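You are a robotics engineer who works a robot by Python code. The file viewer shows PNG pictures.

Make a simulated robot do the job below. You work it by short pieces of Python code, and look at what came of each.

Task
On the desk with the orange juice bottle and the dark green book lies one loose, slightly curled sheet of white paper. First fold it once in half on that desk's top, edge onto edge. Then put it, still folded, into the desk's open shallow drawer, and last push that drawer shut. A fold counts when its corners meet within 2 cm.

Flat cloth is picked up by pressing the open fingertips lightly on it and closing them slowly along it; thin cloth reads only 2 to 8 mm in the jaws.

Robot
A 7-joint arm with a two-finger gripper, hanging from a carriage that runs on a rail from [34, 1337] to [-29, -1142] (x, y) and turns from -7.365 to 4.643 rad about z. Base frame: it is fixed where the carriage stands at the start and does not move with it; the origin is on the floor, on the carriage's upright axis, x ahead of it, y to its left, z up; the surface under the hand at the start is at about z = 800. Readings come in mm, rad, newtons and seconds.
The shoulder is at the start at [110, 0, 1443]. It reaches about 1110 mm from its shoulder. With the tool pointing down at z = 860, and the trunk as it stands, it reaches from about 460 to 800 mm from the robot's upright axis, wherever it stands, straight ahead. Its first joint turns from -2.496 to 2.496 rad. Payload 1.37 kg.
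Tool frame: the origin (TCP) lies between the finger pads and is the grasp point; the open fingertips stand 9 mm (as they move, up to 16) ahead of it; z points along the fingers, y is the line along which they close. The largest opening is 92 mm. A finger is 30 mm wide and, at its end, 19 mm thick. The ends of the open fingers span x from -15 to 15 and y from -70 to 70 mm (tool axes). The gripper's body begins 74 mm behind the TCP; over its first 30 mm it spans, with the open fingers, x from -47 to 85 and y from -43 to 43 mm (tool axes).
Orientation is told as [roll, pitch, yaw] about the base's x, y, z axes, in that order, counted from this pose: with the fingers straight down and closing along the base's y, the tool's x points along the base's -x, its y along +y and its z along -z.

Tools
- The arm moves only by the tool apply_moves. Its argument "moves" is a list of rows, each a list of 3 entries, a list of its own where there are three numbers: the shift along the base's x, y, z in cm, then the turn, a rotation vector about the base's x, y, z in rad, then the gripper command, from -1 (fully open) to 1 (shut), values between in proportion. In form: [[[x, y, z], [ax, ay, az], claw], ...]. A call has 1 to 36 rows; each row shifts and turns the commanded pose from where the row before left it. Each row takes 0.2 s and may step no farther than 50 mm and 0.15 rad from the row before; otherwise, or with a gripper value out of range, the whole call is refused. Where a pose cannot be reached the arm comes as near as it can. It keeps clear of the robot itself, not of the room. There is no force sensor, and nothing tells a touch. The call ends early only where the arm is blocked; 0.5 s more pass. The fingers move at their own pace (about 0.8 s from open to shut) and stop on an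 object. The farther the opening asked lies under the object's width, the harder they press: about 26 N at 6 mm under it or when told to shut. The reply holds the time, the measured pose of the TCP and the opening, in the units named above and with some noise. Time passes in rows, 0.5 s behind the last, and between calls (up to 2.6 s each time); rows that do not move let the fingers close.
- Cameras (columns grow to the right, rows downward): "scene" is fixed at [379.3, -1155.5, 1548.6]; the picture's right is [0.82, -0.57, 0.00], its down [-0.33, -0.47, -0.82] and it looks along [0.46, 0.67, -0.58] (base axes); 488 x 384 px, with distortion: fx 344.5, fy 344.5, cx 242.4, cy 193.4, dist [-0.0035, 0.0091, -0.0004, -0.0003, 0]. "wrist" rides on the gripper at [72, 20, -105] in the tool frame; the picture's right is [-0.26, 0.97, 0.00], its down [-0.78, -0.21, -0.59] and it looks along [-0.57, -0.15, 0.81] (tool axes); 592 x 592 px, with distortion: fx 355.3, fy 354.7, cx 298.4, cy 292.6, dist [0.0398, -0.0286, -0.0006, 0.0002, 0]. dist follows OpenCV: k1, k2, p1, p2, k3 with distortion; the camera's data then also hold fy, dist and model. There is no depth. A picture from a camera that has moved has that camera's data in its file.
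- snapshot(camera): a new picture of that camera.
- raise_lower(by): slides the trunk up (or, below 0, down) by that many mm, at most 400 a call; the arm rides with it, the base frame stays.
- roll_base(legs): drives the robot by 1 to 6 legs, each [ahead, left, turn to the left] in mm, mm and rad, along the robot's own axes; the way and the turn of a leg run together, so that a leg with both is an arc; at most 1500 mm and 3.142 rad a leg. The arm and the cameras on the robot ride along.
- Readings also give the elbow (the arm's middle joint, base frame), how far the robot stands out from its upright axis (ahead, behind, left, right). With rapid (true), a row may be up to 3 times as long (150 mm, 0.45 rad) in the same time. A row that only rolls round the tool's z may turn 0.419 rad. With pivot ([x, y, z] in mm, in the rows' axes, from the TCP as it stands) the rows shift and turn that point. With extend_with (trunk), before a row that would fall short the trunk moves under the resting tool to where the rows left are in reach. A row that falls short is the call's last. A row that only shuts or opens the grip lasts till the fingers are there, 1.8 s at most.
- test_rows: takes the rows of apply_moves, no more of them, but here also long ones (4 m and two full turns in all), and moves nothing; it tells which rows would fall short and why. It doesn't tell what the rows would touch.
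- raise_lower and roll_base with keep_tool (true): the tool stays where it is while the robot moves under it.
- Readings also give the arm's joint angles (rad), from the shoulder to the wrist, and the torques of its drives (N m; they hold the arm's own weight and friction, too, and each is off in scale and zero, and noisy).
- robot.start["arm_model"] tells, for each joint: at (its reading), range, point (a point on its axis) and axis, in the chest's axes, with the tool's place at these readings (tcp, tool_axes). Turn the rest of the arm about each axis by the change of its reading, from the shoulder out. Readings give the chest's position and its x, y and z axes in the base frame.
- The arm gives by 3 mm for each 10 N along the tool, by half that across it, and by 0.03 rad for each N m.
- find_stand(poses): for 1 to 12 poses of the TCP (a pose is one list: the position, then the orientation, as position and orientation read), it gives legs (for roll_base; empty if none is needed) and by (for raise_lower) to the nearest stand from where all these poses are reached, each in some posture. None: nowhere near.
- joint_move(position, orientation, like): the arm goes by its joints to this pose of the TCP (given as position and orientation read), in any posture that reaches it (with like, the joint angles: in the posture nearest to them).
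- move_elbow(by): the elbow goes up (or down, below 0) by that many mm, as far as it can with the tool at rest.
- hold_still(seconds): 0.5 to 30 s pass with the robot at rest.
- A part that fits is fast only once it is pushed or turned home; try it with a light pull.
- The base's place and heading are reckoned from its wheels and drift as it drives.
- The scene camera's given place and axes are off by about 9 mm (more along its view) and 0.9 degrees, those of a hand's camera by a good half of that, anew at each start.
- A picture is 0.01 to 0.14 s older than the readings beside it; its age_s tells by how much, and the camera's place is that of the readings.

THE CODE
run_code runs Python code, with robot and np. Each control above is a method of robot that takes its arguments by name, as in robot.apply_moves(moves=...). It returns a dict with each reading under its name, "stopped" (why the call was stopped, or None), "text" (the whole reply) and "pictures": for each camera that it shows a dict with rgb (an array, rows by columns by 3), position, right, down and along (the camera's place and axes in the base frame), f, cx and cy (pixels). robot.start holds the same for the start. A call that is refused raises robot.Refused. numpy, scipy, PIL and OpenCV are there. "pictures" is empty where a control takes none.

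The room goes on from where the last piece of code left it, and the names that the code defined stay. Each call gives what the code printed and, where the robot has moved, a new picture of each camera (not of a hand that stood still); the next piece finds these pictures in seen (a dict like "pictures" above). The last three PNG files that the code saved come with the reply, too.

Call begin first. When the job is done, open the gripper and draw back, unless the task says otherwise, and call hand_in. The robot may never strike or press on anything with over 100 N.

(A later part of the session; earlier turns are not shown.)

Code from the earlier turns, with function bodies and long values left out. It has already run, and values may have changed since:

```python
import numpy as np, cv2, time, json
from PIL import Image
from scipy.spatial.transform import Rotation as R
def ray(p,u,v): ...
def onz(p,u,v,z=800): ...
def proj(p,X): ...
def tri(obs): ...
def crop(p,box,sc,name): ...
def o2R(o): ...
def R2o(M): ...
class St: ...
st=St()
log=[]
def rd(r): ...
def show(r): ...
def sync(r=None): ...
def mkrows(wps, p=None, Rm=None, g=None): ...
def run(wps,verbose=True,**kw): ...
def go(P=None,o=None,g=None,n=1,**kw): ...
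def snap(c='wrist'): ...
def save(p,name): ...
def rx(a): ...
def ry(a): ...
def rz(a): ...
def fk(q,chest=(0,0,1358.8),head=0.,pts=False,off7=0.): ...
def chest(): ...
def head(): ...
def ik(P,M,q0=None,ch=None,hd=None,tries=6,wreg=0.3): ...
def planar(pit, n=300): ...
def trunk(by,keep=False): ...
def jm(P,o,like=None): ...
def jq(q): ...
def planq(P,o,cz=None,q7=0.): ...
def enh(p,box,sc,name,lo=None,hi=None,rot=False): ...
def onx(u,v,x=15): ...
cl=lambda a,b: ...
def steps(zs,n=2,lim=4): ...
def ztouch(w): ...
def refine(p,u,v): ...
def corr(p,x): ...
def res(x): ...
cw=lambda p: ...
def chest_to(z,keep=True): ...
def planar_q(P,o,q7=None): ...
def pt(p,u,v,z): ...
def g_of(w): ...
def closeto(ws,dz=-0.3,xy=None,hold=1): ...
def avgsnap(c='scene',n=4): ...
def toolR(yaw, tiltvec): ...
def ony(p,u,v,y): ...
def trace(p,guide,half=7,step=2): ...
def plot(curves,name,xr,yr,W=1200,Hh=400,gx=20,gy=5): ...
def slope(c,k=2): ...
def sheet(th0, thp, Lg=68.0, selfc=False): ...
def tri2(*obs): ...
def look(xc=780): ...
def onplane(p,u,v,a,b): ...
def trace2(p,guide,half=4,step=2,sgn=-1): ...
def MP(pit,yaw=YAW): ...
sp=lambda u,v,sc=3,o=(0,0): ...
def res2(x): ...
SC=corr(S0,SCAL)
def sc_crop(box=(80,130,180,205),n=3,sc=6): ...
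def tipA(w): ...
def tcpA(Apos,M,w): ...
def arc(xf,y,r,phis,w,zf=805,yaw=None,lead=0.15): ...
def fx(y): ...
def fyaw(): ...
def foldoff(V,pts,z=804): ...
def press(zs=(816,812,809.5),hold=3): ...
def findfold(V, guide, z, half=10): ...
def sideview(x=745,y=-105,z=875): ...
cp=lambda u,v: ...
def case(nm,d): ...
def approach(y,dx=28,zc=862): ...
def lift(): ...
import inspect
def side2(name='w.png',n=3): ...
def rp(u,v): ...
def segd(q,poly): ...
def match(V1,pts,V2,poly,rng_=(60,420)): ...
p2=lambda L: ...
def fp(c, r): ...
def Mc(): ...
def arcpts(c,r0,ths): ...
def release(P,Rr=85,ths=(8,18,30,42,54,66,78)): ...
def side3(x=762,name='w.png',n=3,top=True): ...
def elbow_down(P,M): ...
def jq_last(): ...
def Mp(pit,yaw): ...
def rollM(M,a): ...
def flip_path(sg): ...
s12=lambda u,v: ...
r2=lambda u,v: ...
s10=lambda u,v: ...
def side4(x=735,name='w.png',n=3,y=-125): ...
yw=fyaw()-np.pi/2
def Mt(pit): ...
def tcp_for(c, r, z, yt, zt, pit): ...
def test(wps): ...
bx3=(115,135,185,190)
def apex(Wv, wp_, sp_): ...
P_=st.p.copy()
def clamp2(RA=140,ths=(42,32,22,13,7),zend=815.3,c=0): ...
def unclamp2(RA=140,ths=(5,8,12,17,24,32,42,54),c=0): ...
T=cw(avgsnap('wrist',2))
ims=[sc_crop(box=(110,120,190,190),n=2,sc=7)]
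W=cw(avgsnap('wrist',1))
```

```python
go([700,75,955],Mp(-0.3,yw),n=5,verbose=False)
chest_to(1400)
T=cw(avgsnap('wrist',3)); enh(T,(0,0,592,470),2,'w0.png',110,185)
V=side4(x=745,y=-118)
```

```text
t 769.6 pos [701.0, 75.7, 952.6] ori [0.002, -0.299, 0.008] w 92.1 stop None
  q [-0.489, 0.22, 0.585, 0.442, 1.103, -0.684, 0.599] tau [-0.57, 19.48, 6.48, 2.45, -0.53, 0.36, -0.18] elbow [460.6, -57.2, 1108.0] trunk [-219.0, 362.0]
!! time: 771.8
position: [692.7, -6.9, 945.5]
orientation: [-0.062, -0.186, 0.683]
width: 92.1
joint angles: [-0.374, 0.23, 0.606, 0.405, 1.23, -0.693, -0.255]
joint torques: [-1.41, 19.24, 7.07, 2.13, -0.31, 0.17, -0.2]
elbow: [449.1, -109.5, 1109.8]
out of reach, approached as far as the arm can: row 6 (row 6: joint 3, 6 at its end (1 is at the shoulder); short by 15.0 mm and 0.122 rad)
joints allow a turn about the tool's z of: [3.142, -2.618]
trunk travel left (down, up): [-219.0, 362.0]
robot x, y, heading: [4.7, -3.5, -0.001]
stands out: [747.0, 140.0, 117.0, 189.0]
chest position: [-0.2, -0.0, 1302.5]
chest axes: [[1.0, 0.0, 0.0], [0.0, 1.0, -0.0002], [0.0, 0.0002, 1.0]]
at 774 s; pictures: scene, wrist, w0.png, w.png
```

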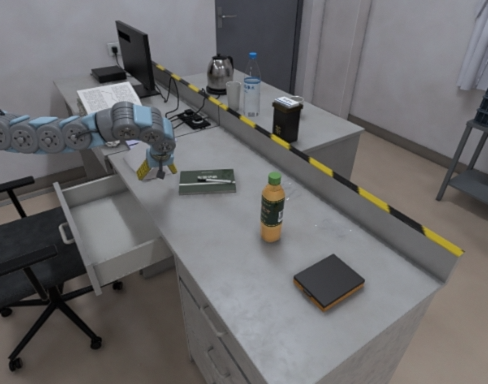

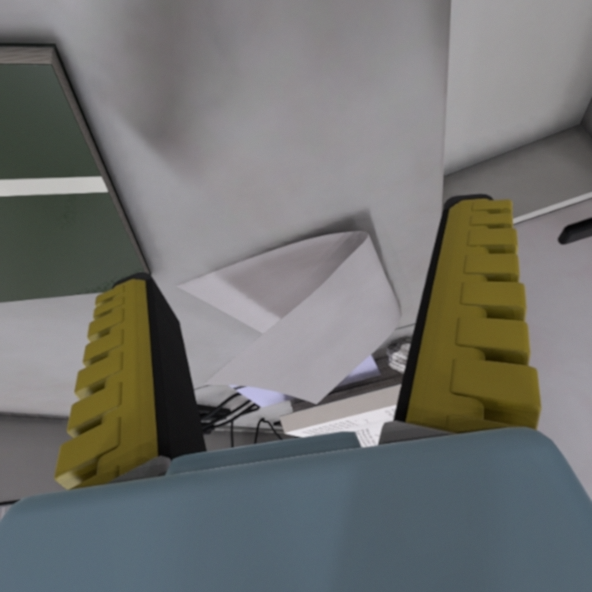

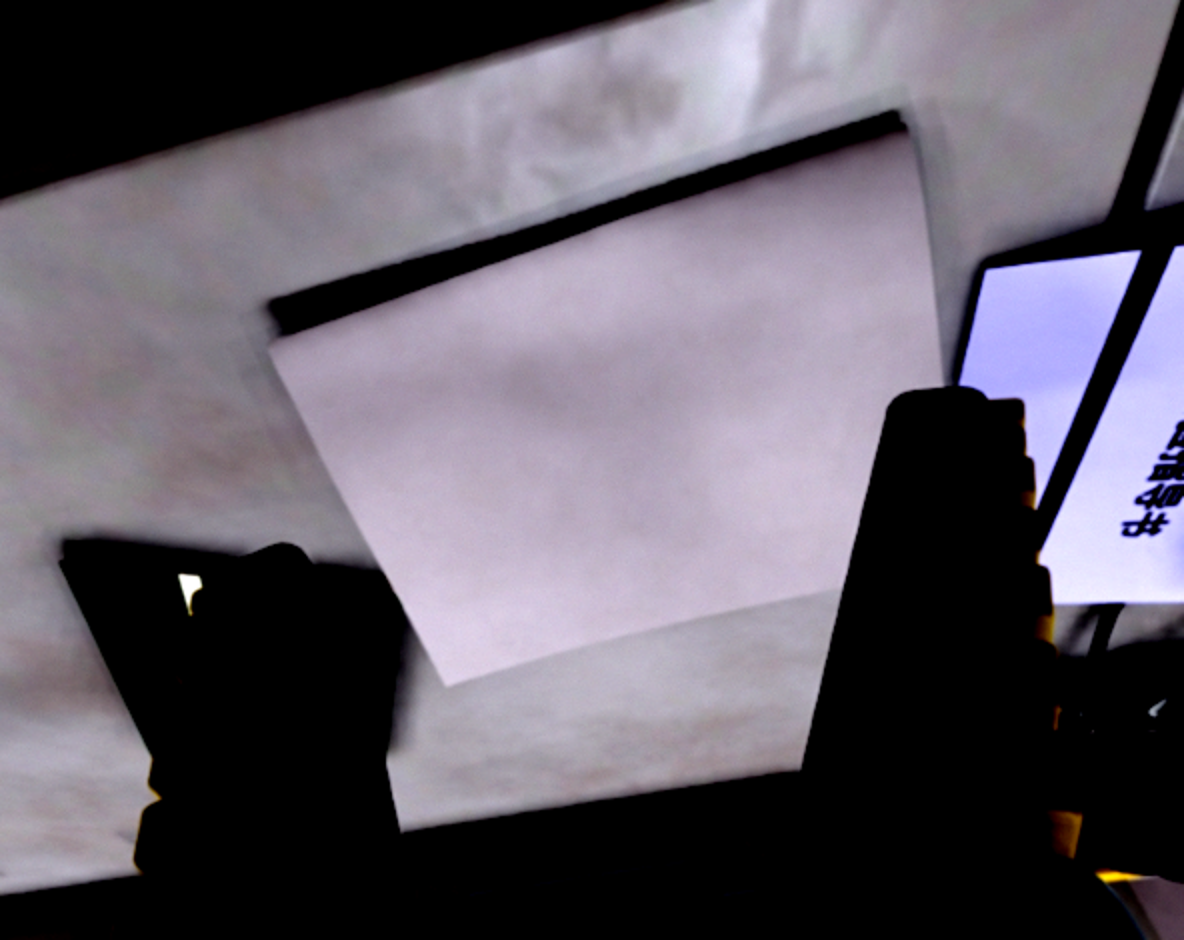

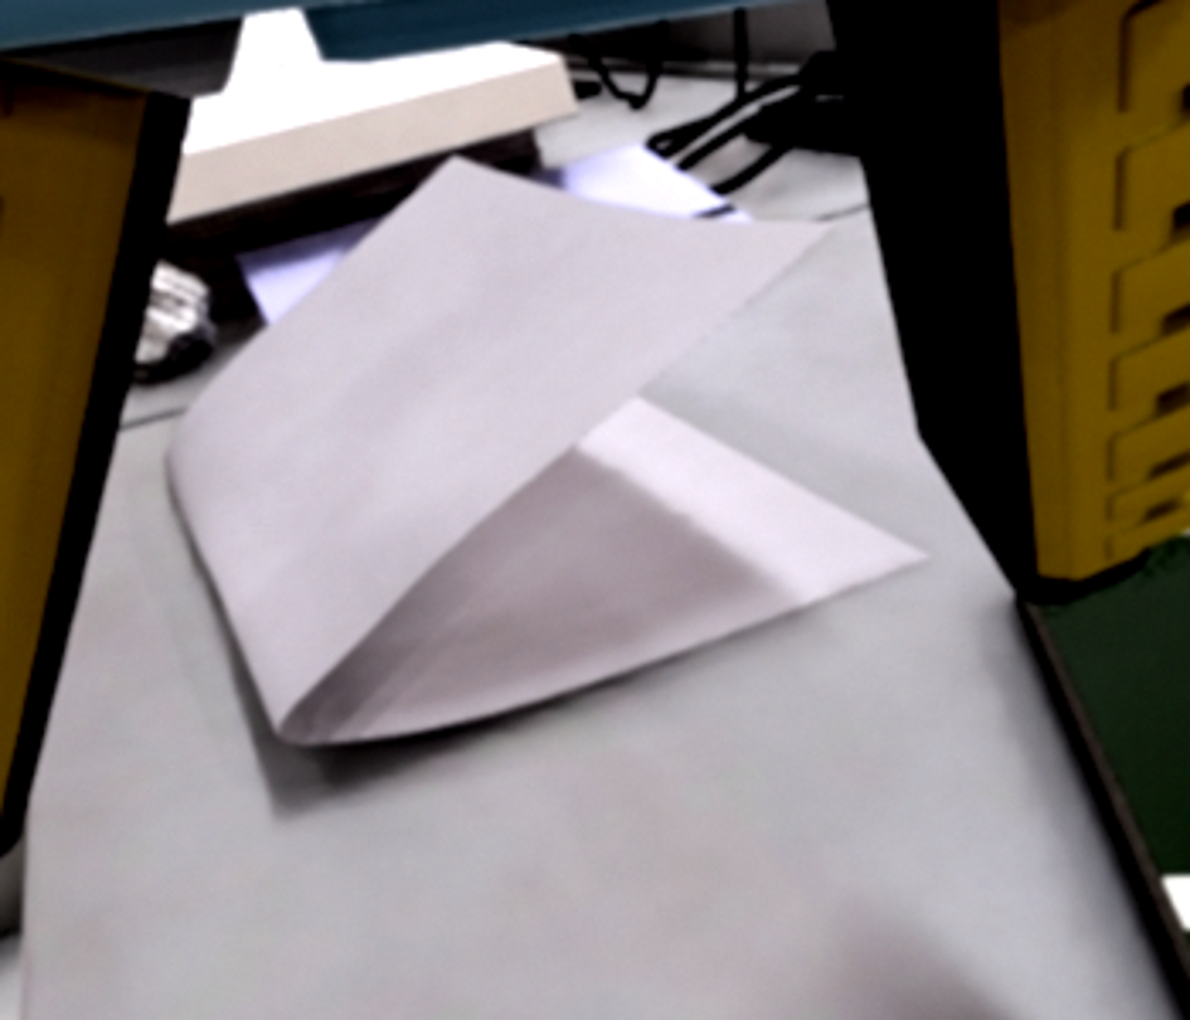

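```python
a=tri([(V,*rp(277,730)),(T,*sp(269,347,2))]); b=tri([(V,*rp(167,458)),(T,*sp(909,132,2))]); print(a,b)
print('top corner',tri([(V,*rp(830,224)),(T,*sp(447,686,2))]),'bottom',onz(V,*rp(930,556),801))
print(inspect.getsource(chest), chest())
for l in log[-6:]: print(l['text'][-330:].replace('\n',' | '))
```

```text
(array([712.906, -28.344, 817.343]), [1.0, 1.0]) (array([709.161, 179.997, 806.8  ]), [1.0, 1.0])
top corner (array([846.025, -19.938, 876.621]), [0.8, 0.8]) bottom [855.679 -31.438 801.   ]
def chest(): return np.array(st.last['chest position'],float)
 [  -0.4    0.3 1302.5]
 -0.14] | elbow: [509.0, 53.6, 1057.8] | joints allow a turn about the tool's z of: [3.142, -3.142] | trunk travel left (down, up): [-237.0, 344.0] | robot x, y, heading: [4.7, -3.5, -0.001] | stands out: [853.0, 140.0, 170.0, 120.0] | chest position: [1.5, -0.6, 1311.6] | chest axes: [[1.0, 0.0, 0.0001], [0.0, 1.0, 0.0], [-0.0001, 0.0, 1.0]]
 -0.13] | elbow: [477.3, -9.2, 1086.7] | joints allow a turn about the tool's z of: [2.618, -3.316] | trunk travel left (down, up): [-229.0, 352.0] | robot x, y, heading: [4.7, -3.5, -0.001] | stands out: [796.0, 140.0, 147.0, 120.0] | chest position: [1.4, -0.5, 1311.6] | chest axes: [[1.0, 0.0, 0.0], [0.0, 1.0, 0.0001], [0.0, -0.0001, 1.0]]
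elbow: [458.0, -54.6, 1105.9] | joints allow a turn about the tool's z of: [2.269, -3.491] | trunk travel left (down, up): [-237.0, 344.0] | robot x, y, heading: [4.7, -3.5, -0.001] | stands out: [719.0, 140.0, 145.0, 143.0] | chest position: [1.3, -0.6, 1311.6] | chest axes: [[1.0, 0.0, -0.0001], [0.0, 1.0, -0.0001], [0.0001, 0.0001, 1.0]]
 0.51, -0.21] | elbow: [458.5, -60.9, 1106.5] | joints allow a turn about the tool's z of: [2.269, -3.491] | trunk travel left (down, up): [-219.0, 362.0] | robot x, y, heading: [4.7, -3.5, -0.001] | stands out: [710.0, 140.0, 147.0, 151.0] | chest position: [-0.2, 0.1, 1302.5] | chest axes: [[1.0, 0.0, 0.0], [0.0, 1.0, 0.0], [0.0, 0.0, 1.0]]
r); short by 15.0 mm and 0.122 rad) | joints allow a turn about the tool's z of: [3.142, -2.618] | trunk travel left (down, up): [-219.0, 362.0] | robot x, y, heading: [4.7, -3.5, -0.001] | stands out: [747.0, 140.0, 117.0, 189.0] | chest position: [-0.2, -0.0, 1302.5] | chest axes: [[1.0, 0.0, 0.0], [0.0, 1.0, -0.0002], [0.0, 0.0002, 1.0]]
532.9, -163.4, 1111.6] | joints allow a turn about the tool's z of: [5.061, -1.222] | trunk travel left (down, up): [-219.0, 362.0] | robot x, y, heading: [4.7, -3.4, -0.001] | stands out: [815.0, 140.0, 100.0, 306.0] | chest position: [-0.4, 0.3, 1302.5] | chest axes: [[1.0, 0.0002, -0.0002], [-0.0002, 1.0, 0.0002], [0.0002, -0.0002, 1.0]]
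at 774 s; pictures: none, as the robot has not moved
```

```python
trunk(85)
fold=[np.array([710.5,-28.5]),np.array([708.5,180])]; yw=fyaw()-np.pi/2
def lay(c,RA=108,ths=(40,30,21,13,7),pit=-0.05,w=70):
    wp=[(tcp_for(c,RA*np.cos(np.radians(50)),812+RA*np.sin(np.radians(50))+12,51,14,pit),Mt(pit),g_of(w),6),(None,None,None,2)]
    for t in ths:
        a_=np.radians(t); wp.append((tcp_for(c,RA*np.cos(a_),808+RA*np.sin(a_),51,14,pit),Mt(pit),None,3))
    return run(wp)
lay(-88)
W=cw(avgsnap('wrist',1)); enh(W,(0,0,592,460),1.5,'w0.png',60,185)
ims=[sc_crop(box=bx3,n=2,sc=8)]
run([([*st.p[:2],824],None,None,3),([*st.p[:2],818.5],None,None,3)])
W=cw(avgsnap('wrist',1)); enh(W,(0,0,592,460),1.5,'w1.png',60,185)
ims.append(sc_crop(box=bx3,n=2,sc=8))
Image.fromarray(np.hstack(ims)).save('s.png')
```

```text
t 775.2 pos [743.3, -117.0, 965.9] ori [0.083, -0.51, 1.393] w 92.1 stop None
  q [-0.04, 0.394, 0.323, 0.141, 0.74, -0.675, -1.752] tau [-1.26, 26.46, 1.79, 5.86, 0.74, -0.2, -0.21] elbow [530.8, -165.5, 1198.2] trunk [-304.0, 277.0]
t 780.8 pos [764.1, -12.0, 832.8] ori [-0.048, -0.002, 1.57] w 67.2 stop None
  q [-0.553, 0.34, 0.379, 0.108, 0.375, -0.513, -1.693] tau [-0.06, 25.7, 6.22, 7.35, -0.14, -0.02, -0.13] elbow [531.0, 14.9, 1134.4] trunk [-304.0, 277.0]
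t 783.5 pos [763.9, -11.8, 820.0] ori [-0.049, -0.002, 1.572] w 70.0 stop None
  q [-0.541, 0.347, 0.365, 0.089, 0.353, -0.49, -1.707] tau [-0.2, 24.54, 6.51, 5.91, -0.01, 0.25, -0.09] elbow [531.6, 15.8, 1130.3] trunk [-304.0, 277.0]
at 784 s; pictures: scene, wrist, w0.png, w1.png, s.png
```

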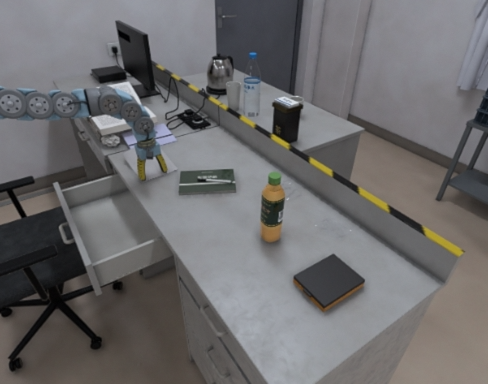

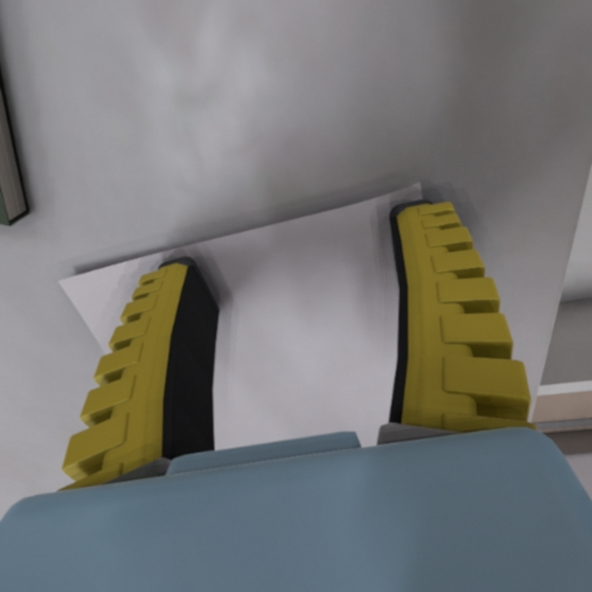

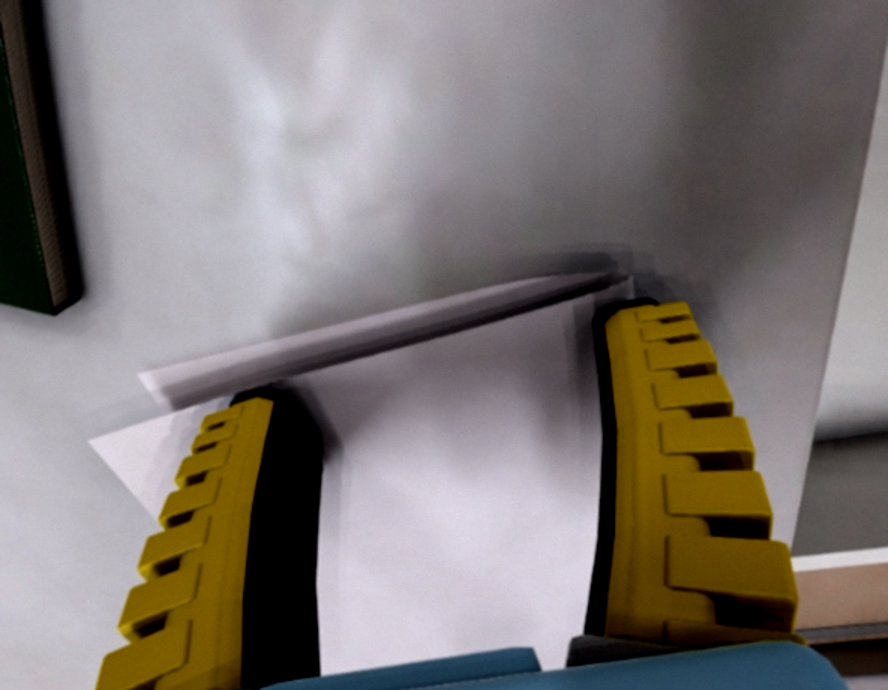

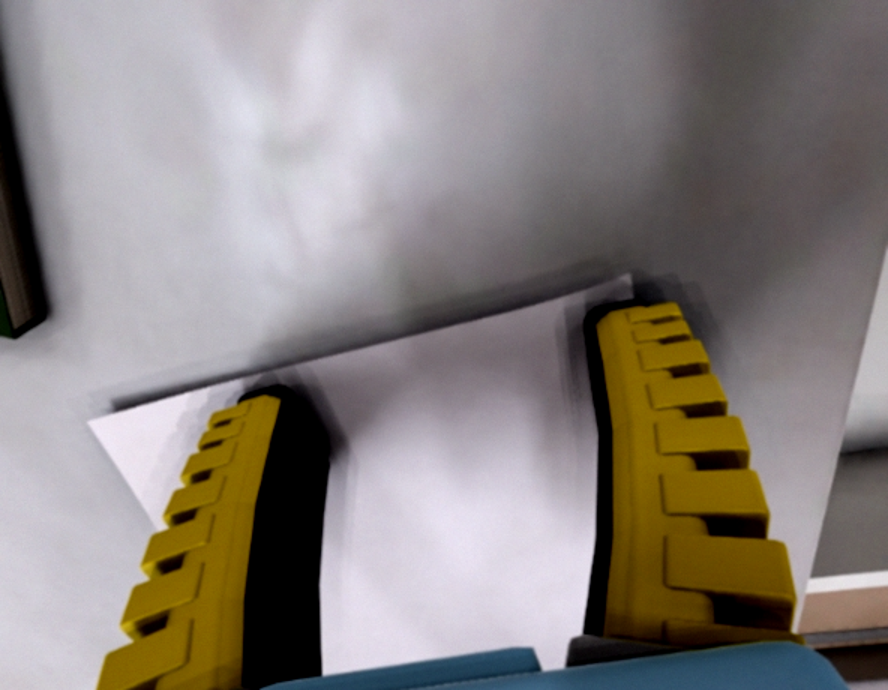

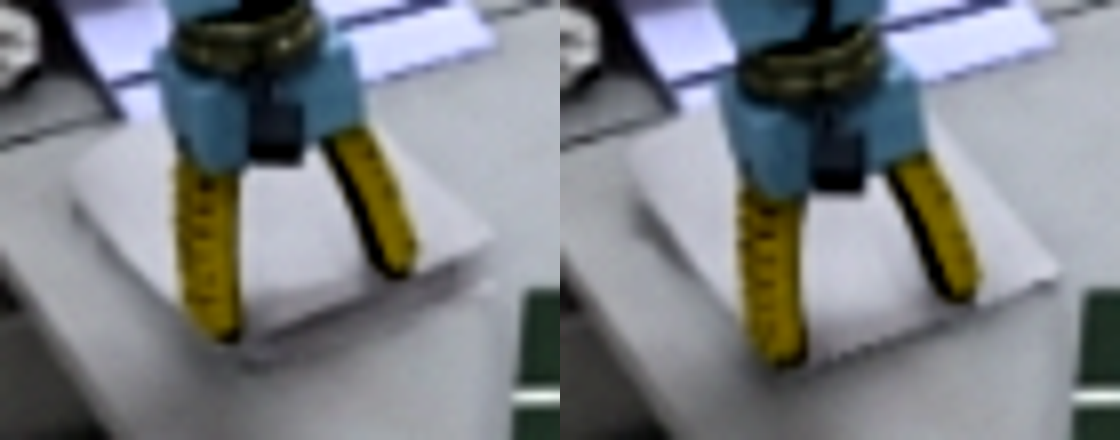

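```python
run([([*st.p[:2],815.5],None,None,3)])
robot.hold_still(seconds=10)
release(st.p[:2].copy(),Rr=105,ths=(6,13,22,32,42,52))
Image.fromarray(sc_crop(box=(110,120,190,190),n=3,sc=10)).save('s.png')
```

```text
t 784.6 pos [764.7, -11.6, 817.6] ori [-0.048, -0.002, 1.572] w 70.0 stop None
  q [-0.532, 0.349, 0.358, 0.086, 0.342, -0.487, -1.709] tau [-0.23, 17.72, 5.57, 4.59, -0.22, 0.21, -0.24] elbow [535.7, 18.9, 1130.1] trunk [-304.0, 277.0]
at 800 s; pictures: scene, wrist, s.png
```

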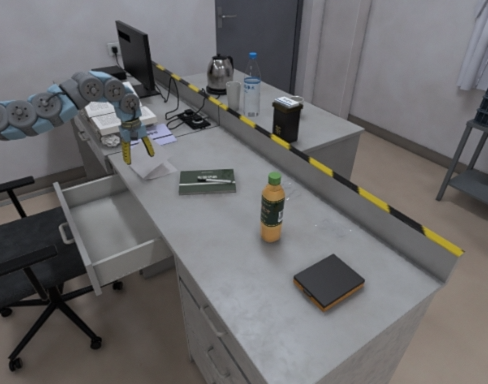

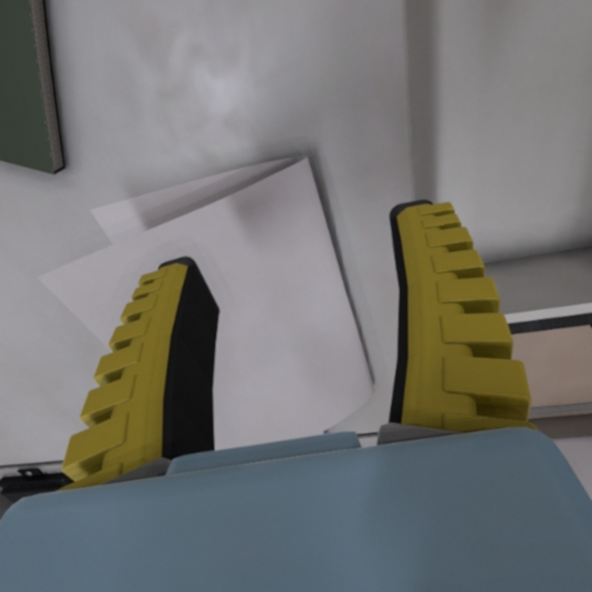

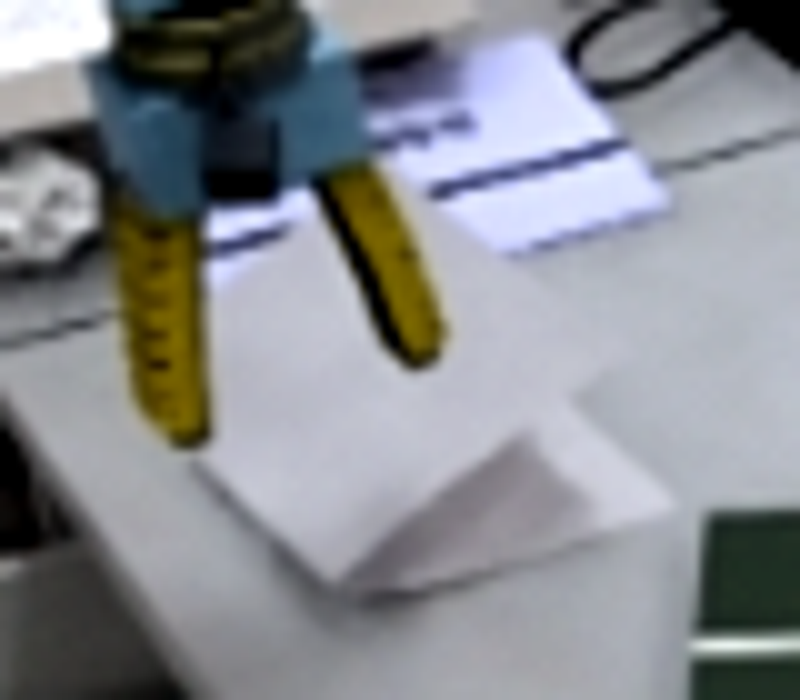

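```python
go([730,60,940],n=5,g=-1,verbose=False)
go([760,75,940],Mp(-0.4,yw),n=13,verbose=True)
C=np.array([775,80.])
wp=[]
for a_ in np.linspace(0,-np.pi/2,8):
    wp.append(([*(C+31*np.array([np.cos(a_),np.sin(a_)])),815.8],Mp(-0.4,a_),None,5))
ok=test([([815,75,816],None,None,1)]+wp+[([775,130,925],None,None,1)])
if ok:
    clamp2(RA=123)
    run(wp)
    fold=[np.array([670.,154]),np.array([880.,154])]; yw=fyaw()-np.pi/2
    unclamp2(RA=123,ths=(5,9,14,20,28,38,50,62))
Image.fromarray(sc_crop(box=(110,120,200,195),n=2,sc=9)).save('s.png')
```

```text
t 804.4 pos [758.8, 76.0, 941.2] ori [0.0, -0.396, 0.001] w 91.9 stop None
  q [-0.738, 0.185, 0.618, 0.335, 0.93, -0.56, 0.44] tau [0.16, 18.87, 11.46, 3.55, -0.43, 0.57, -0.24] elbow [458.7, -20.2, 1126.6] trunk [-304.0, 277.0]
every row is in reach
t 808.9 pos [813.6, 78.4, 817.4] ori [-0.002, -0.394, 0.003] w 91.9 stop None
  q [-0.75, 0.26, 0.421, 0.169, 0.508, -0.417, 0.131] tau [-0.9, 23.21, 10.31, 3.52, -0.14, 0.85, -0.08] elbow [492.2, 51.5, 1073.7] trunk [-285.0, 296.0]
t 818.0 pos [771.3, 50.5, 818.6] ori [0.004, -0.401, -1.577] w 91.9 stop None
  q [-0.333, 0.424, 0.056, 0.014, -0.361, -0.476, 1.869] tau [-1.47, 27.44, -0.04, 9.09, -0.77, -0.12, -0.19] elbow [564.7, 119.8, 1144.9] trunk [-285.0, 296.0]
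t 825.3 pos [771.0, 114.3, 918.1] ori [0.005, -0.4, -1.577] w 91.9 stop None
  q [-0.396, 0.555, 0.044, -0.119, -0.4, -0.445, 2.007] tau [-0.1, 30.45, -1.12, 5.93, -0.76, -0.26, -0.11] elbow [578.9, 169.7, 1271.2] trunk [-285.0, 296.0]
at 825 s; pictures: scene, wrist, s.png
```

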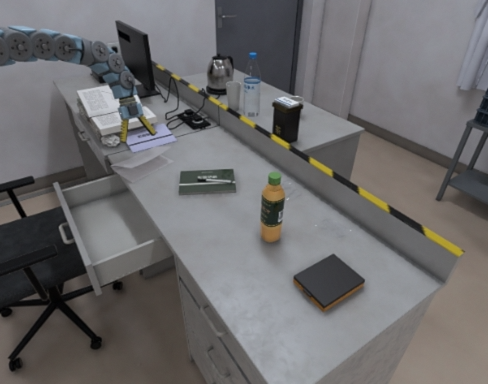

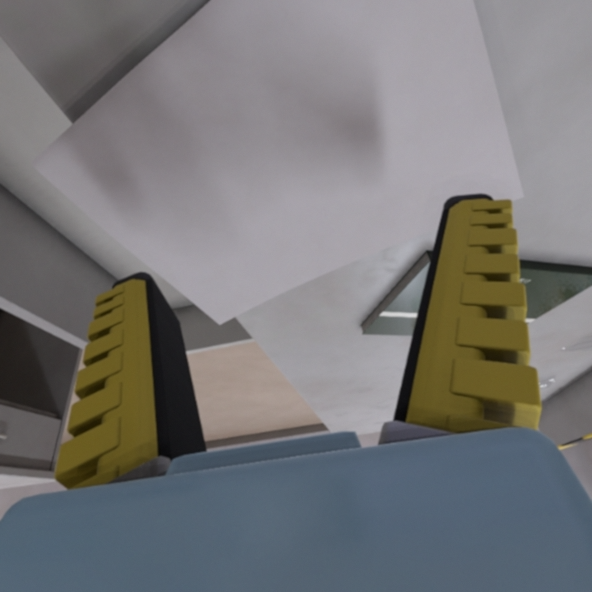

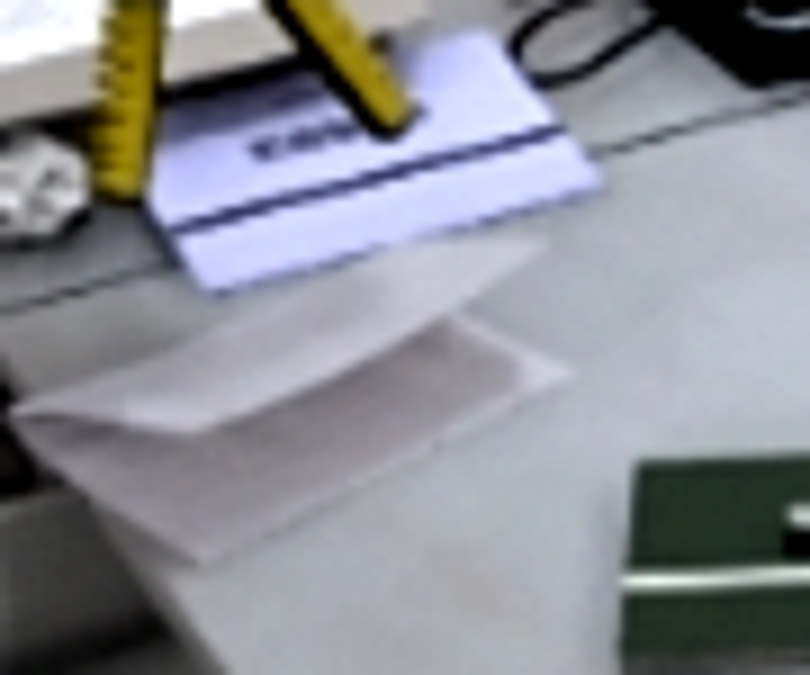

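```python
s9=lambda u,v:sp(u,v,9,(110,120))
W=cw(seen['wrist'])
print('bottom near',onz(SC,*s9(200,568),801),'bottom far',onz(SC,*s9(573,373),801))
print('fold near',tri([(SC,*s9(10,412)),(W,35,166)]))
print('top near',tri([(SC,*s9(195,433)),(W,221,324)]),'top far',tri([(SC,*s9(547,232)),(W,522,196)]))
```

```text
bottom near [673.101 -16.787 801.   ] bottom far [876.953  43.881 801.   ]
fold near (array([642.936, 129.424, 815.718]), [0.4, 0.4])
top near (array([686.926,  -4.269, 857.131]), [1.0, 1.0]) top far (array([882.942,  68.263, 863.014]), [0.3, 0.3])
at 825 s; pictures: none, as the robot has not moved
```

```python
ang=np.radians(16.5); N0=np.array([643,129.5])
def un(): return np.array([np.cos(ang),np.sin(ang),0]),np.array([np.sin(ang),-np.cos(ang),0])
def Ms(p=0.12,roll=0.):
    u,n=un(); z=np.cos(p)*u+np.array([0,0,-np.sin(p)]); y=n; x=np.cross(y,z)
    return np.stack([x,y,z],1)@R.from_rotvec([0,0,roll]).as_matrix()
def SP(d,r,z): u,n=un(); return np.r_[N0,0]+d*u+r*n+[0,0,z]
print(Ms().round(2), (Ms(roll=0.2)@np.array([0,-35,0])).round(1))
for ch in (1400,1450):
  for q0 in ([0.3,-0.05,-0.2,0.4,0.3,-0.1,-2.5],[-0.3,-0.05,0.2,0.4,-0.5,-0.1,-1.5],[0.3,-0.05,-0.2,0.4,0.3,-0.1,2.5]):
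    for P_ in (SP(60,33,818),SP(-70,33,830)):
        q,e=ik(P_,Ms(),q0=q0,ch=np.array([0,0,ch]),tries=1,wreg=0.02); o=fk(q,np.array([0,0,ch]),head(),True)
        print(ch,q.round(2),round(e,1),[tuple(int(v) for v in a) for a in o[-1][2:]])
```

```text
[[ 0.11  0.28  0.95]
 [ 0.03 -0.96  0.28]
 [ 0.99  0.   -0.12]] [-8.9 33.1  6.9]
1400 [-0.2   0.02  0.05  0.31 -0.55  0.07 -2.52] 0.0 [(114, 0, 1263), (119, 1, 1195), (124, 0, 1127), (129, -5, 1060), (155, -6, 996), (198, -3, 944), (254, 4, 906), (377, 24, 870), (442, 38, 855), (507, 54, 843), (709, 114, 817)]
1400 [-0.19 -0.11  0.09  0.42 -0.48  0.04 -2.49] 0.0 [(88, -4, 1265), (67, -8, 1200), (48, -18, 1136), (30, -35, 1072), (39, -45, 1005), (74, -47, 947), (129, -41, 907), (252, -15, 878), (317, 0, 865), (382, 17, 855), (585, 77, 829)]
1400 [ 0.12  0.02 -0.11  0.3  -1.34  0.12 -2.1 ] 0.0 [(113, 0, 1263), (117, 0, 1195), (121, 6, 1127), (126, 20, 1061), (152, 32, 999), (194, 39, 946), (251, 42, 909), (375, 37, 871), (441, 42, 855), (507, 54, 843), (709, 114, 818)]
1400 [-0.09 -0.1   0.05  0.42 -1.06  0.07 -2.03] 0.0 [(88, -1, 1265), (68, -3, 1200), (47, -8, 1135), (27, -16, 1071), (35, -21, 1003), (69, -22, 944), (124, -19, 904), (250, -7, 877), (316, 2, 865), (382, 17, 855), (585, 77, 829)]
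1400 [ 0.09  0.02 -0.1   0.3   1.85 -0.11  1.03] 0.0 [(113, 0, 1263), (117, 0, 1195), (122, 5, 1127), (126, 18, 1061), (151, 28, 998), (194, 35, 945), (251, 38, 908), (375, 36, 871), (441, 42, 855), (507, 54, 843), (709, 114, 818)]
1400 [ 0.1  -0.11 -0.04  0.42  1.68 -0.13  1.32] 0.0 [(88, 1, 1265), (67, 3, 1200), (46, 8, 1136), (26, 16, 1071), (33, 21, 1003), (68, 22, 945), (123, 18, 905), (248, 5, 878), (315, 7, 865), (382, 17, 855), (585, 77, 829)]
1450 [-0.1   0.05 -0.    0.23 -0.48  0.14 -2.74] 0.0 [(120, 0, 1314), (131, 1, 1246), (142, 3, 1179), (152, 4, 1112), (178, 7, 1049), (217, 12, 993), (267, 17, 947), (380, 29, 885), (442, 39, 860), (507, 54, 843), (709, 114, 818)]
1450 [-0.11 -0.08  0.04  0.35 -0.53  0.11 -2.58] 0.0 [(93, -1, 1314), (77, -3, 1248), (61, -8, 1182), (46, -15, 1116), (54, -20, 1048), (85, -21, 988), (135, -18, 941), (253, -7, 890), (317, 2, 870), (382, 17, 855), (585, 77, 829)]
1450 [ 0.19  0.05 -0.12  0.22 -0.96  0.17 -2.56] 0.0 [(119, -1, 1314), (128, -3, 1246), (139, 2, 1179), (151, 16, 1113), (177, 27, 1052), (217, 35, 996), (267, 38, 951), (379, 36, 886), (442, 42, 860), (507, 54, 843), (709, 114, 818)]
1450 [ 0.1  -0.08 -0.03  0.35 -1.05  0.15 -2.27] 0.0 [(93, 1, 1314), (77, 3, 1248), (61, 7, 1182), (45, 13, 1116), (53, 17, 1048), (83, 17, 988), (133, 14, 941), (252, 4, 891), (316, 6, 870), (382, 17, 855), (585, 77, 829)]
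1450 [ 0.14  0.05 -0.1   0.22  2.26 -0.16  0.56] 0.0 [(119, -1, 1314), (129, -2, 1246), (140, 2, 1179), (151, 14, 1113), (177, 24, 1051), (216, 31, 995), (267, 34, 950), (379, 35, 886), (442, 41, 860), (507, 54, 843), (709, 114, 818)]
1450 [ 0.15 -0.08 -0.05  0.35  2.01 -0.16  0.91] 0.0 [(93, 2, 1314), (76, 4, 1248), (61, 10, 1182), (45, 20, 1116), (53, 25, 1049), (84, 26, 988), (134, 22, 941), (251, 6, 891), (316, 7, 870), (382, 17, 855), (585, 77, 829)]
at 825 s; pictures: none, as the robot has not moved
```

```python
go([740,100,985],n=4,verbose=False)
trunk(1460-chest()[2])
P_=SP(-50,33,930)
q,e=ik(P_,Ms(),q0=[0.12,-0.07,-0.05,0.4,2.1,-0.16,0.8],tries=1,wreg=0.02); print(q.round(2),e)
jm(P_,Ms(),q)
print(chest())
```

```text
t 828.9 pos [737.5, 101.0, 1068.2] ori [0.003, -0.398, -1.573] w 91.9 stop None
  q [-0.815, 0.644, 0.379, -0.183, -0.684, -0.412, 1.946] tau [-0.25, 23.26, -5.86, 4.97, -0.76, -0.25, -0.19] elbow [554.1, 175.3, 1429.3] trunk [-379.0, 202.0]
[-0.33 -0.11  0.2   0.45  1.93  0.04  1.61] 0.00024263826051819715
t 837.0 pos [604.7, 83.1, 930.4] ori [-0.033, 1.449, -2.888] w 91.9 stop None
  q [-0.325, -0.108, 0.195, 0.449, 1.981, 0.04, 1.552] tau [0.01, 8.73, 2.01, 9.27, -0.35, -0.13, -0.18] elbow [154.8, -75.8, 987.3] trunk [-379.0, 202.0]
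[   1.9    0.3 1461.5]
at 837 s; pictures: scene, wrist
```

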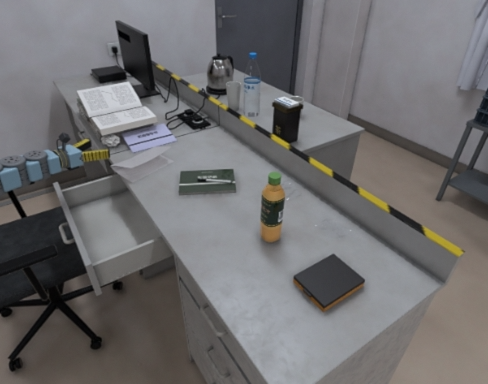

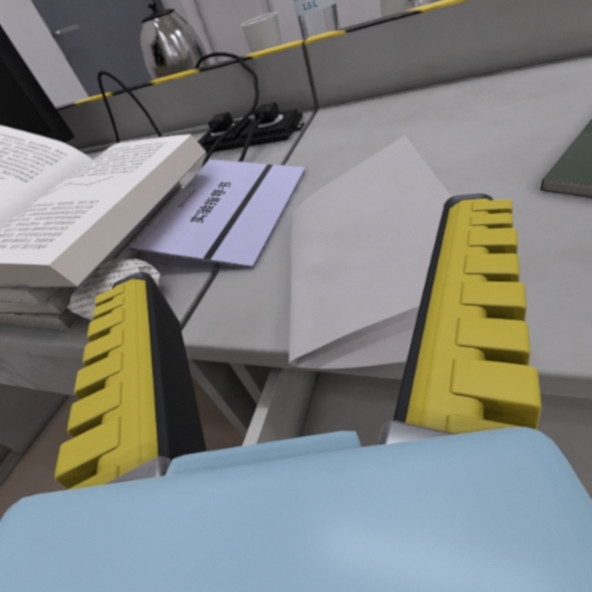

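```python
V1=cw(avgsnap('wrist',2)); enh(V1,(230,110,500,400),3.5,'w0.png',60,185)
go(SP(-45,38,815),n=10)
V2=cw(avgsnap('wrist',3)); enh(V2,(130,50,560,380),2.8,'w1.png',50,185)
```

```text
t 839.4 pos [609.0, 80.8, 814.9] ori [0.011, 1.455, -2.841] w 91.9 stop None
  q [0.372, -0.052, -0.124, 0.295, 1.852, -0.222, 0.819] tau [-0.77, 9.55, -7.52, 8.51, 0.53, -1.54, -0.22] elbow [169.9, 46.1, 949.4] trunk [-379.0, 202.0]
at 839 s; pictures: scene, wrist, w0.png, w1.png
```

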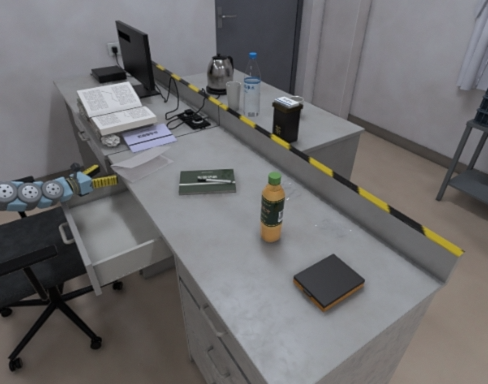

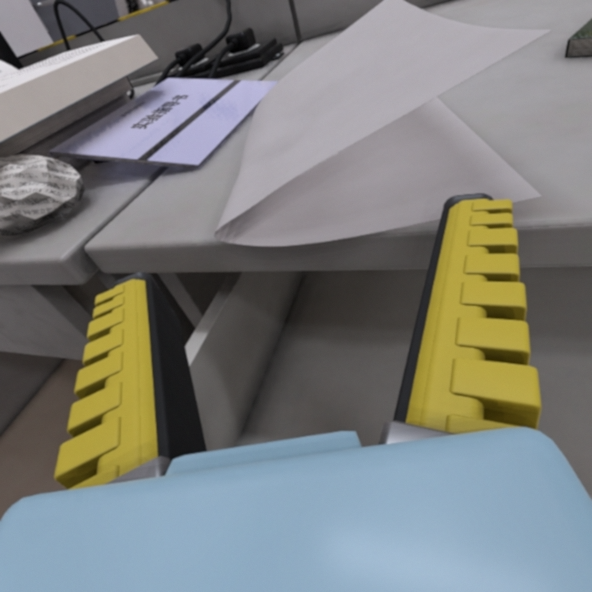

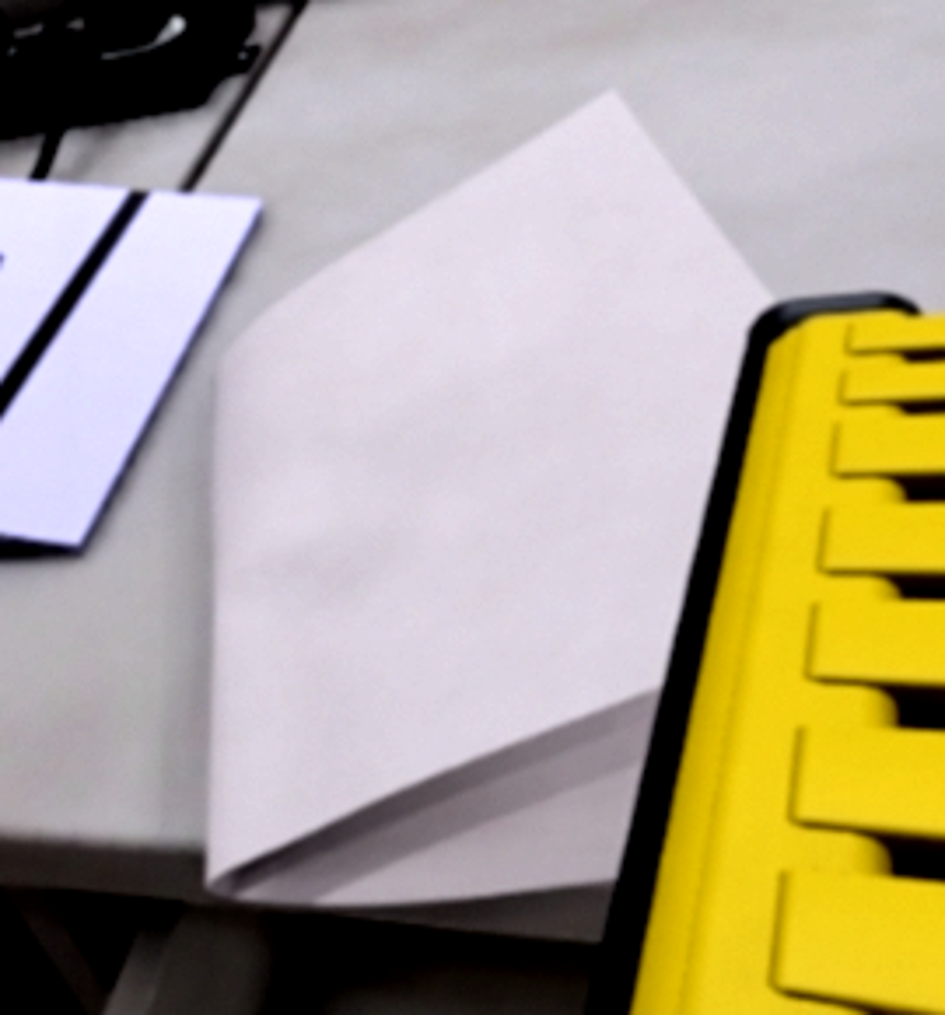

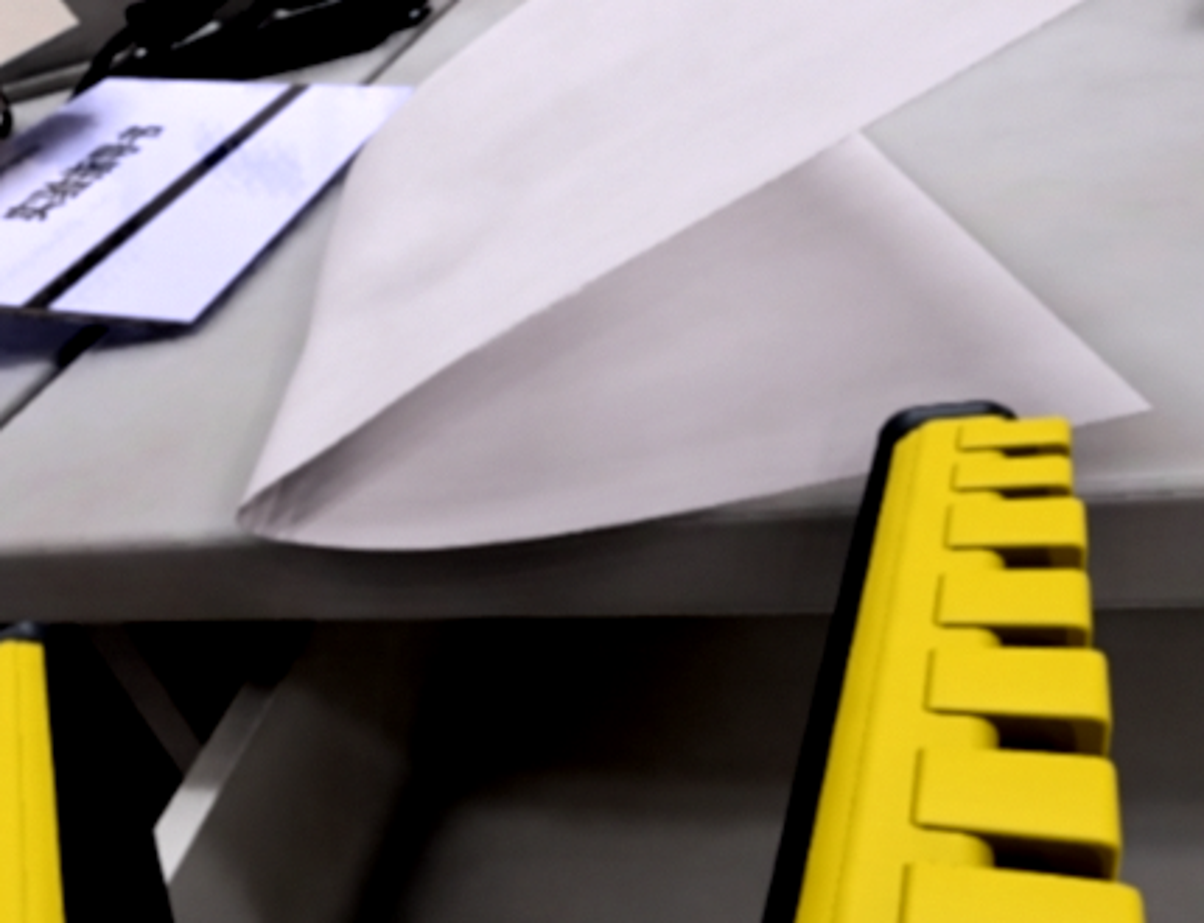

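```python
a1=lambda u,v:sp(u,v,3.5,(230,110)); a2=lambda u,v:sp(u,v,2.8,(130,50))
e=tri([(V1,*a1(205,885)),(V2,*a2(237,518))]); print('apex near',e)
cb=onz(V2,*a2(1152,407),801); print('bottom corner',cb)
for u,v in [(1152,407),(860,475),(600,532),(420,548),(300,542),(237,518),(350,430),(470,352),(700,222),(1000,48)]:
    X=onplane(V2,*a2(u,v),e[0],cb); print(round(np.linalg.norm((X-e[0])[:2])),round(X[2]),end=' | ')
go(SP(-45,-25,850),n=8)
V3=cw(avgsnap('wrist',3)); enh(V3,(200,50,592,380),2.8,'w1.png',50,185)
```

```text
apex near (array([644.784, 130.872, 818.398]), [0.1, 0.1])
bottom corner [680.309  -8.466 801.   ]
144 801 | 101 800 | 59 800 | 28 805 | 8 811 | 0 818 | 24 829 | 45 837 | 80 846 | 117 857 | t 841.4 pos [594.2, 141.9, 848.9] ori [0.017, 1.45, -2.836] w 91.9 stop None
  q [0.211, -0.087, -0.187, 0.349, 1.742, -0.171, 0.881] tau [0.26, 6.74, -8.73, 7.96, 0.51, -0.76, -0.08] elbow [145.4, 86.5, 965.4] trunk [-379.0, 202.0]
at 841 s; pictures: scene, wrist, w1.png
```

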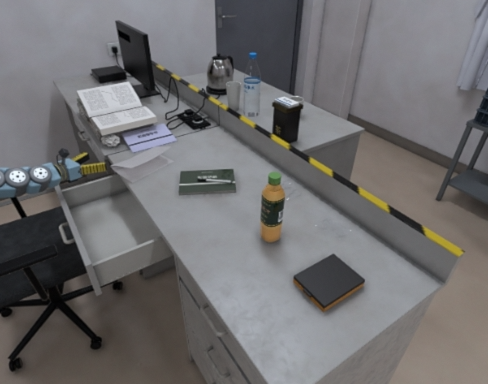

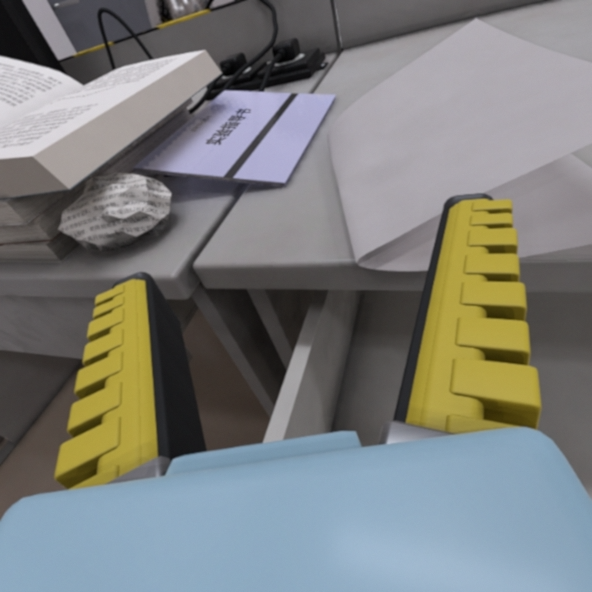

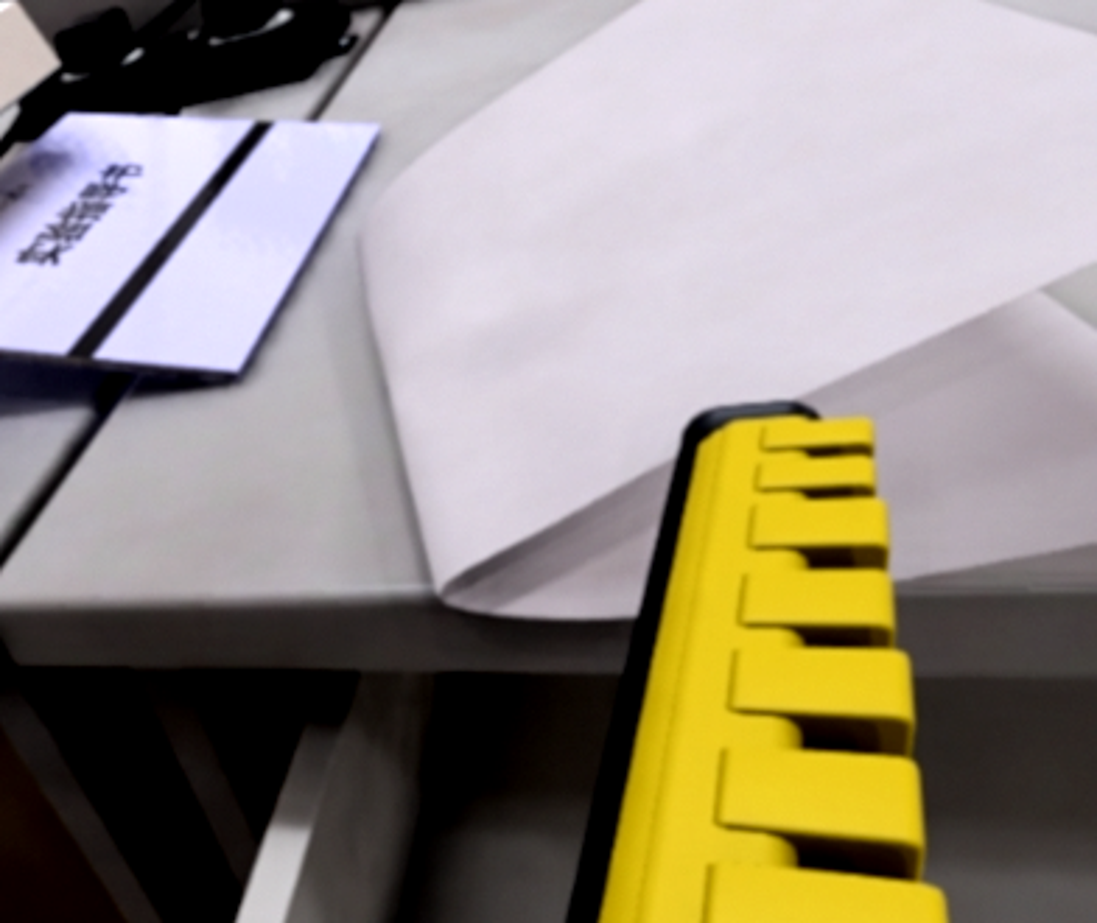

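```python
a3=lambda u,v:sp(u,v,2.8,(200,50))
L2=[a2(*p) for p in [(237,518),(275,430),(305,345),(322,280),(335,215)]]
L3=np.array([a3(*p) for p in [(440,595),(413,490),(388,385),(370,305),(358,235)]])
X=match(V2,L2,V3,L3,(80,420))
u,n=un(); print([( (x-SP(0,0,0))@u).round(0) for x in X],[((x-SP(0,0,0))@n).round(0) for x in X])
```

```text
[644. 130. 819.] 0.1
[681. 141. 814.] 0.1
[727. 155. 810.] 0.1
[769. 166. 809.] 0.0
[813. 179. 811.] 0.0
[np.float64(1.0), np.float64(40.0), np.float64(88.0), np.float64(131.0), np.float64(177.0)] [np.float64(-1.0), np.float64(-0.0), np.float64(-0.0), np.float64(0.0), np.float64(1.0)]
at 841 s; pictures: none, as the robot has not moved
```

```python
go(SP(-60,26,850),n=6,verbose=False)
tiles=[]
for w in [70,58,48,40]:
    r=run([(None,None,g_of(w),1),(None,None,None,4)],verbose=False)
    p=cw(avgsnap('wrist',2))
    Rm=st.R; P0=st.p
    # use the camera's own pose to define the tool frame
    ax=np.array([p['right'],p['down'],p['along']]); cam_t=np.array([[-0.26,0.97,0.0],[-0.78,-0.21,-0.59],[-0.57,-0.15,0.81]])
    Rm=o2R(r['orientation']); P0=np.array(r['position'])
    ys=np.arange(-60,60,0.25); zs=np.arange(-70,25,0.25); Y,Z=np.meshgrid(ys,zs)
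    Xt=np.stack([np.full(Y.size,15.),Y.ravel(),Z.ravel()],1)@Rm.T+P0
    uv=proj(p,Xt).astype(np.float32).reshape(*Y.shape,2)
    im=cv2.remap(p['rgb'],uv[...,0],uv[...,1],cv2.INTER_LINEAR); im=np.clip(im*1.2,0,255).astype(np.uint8)
    im[::40,:]=(255,0,0); im[:,::40]=(255,0,0); im[280,:]=(0,255,0); im[:,240]=(0,255,0)
    tiles.append(im); print(w,r['width'])
Image.fromarray(np.vstack([np.hstack(tiles[:2]),np.hstack(tiles[2:])])).resize((1200,950)).save('f.png')
```

```text
70 70.5
58 58.3
48 49.3
40 41.2
at 849 s; pictures: scene, wrist, f.png
```

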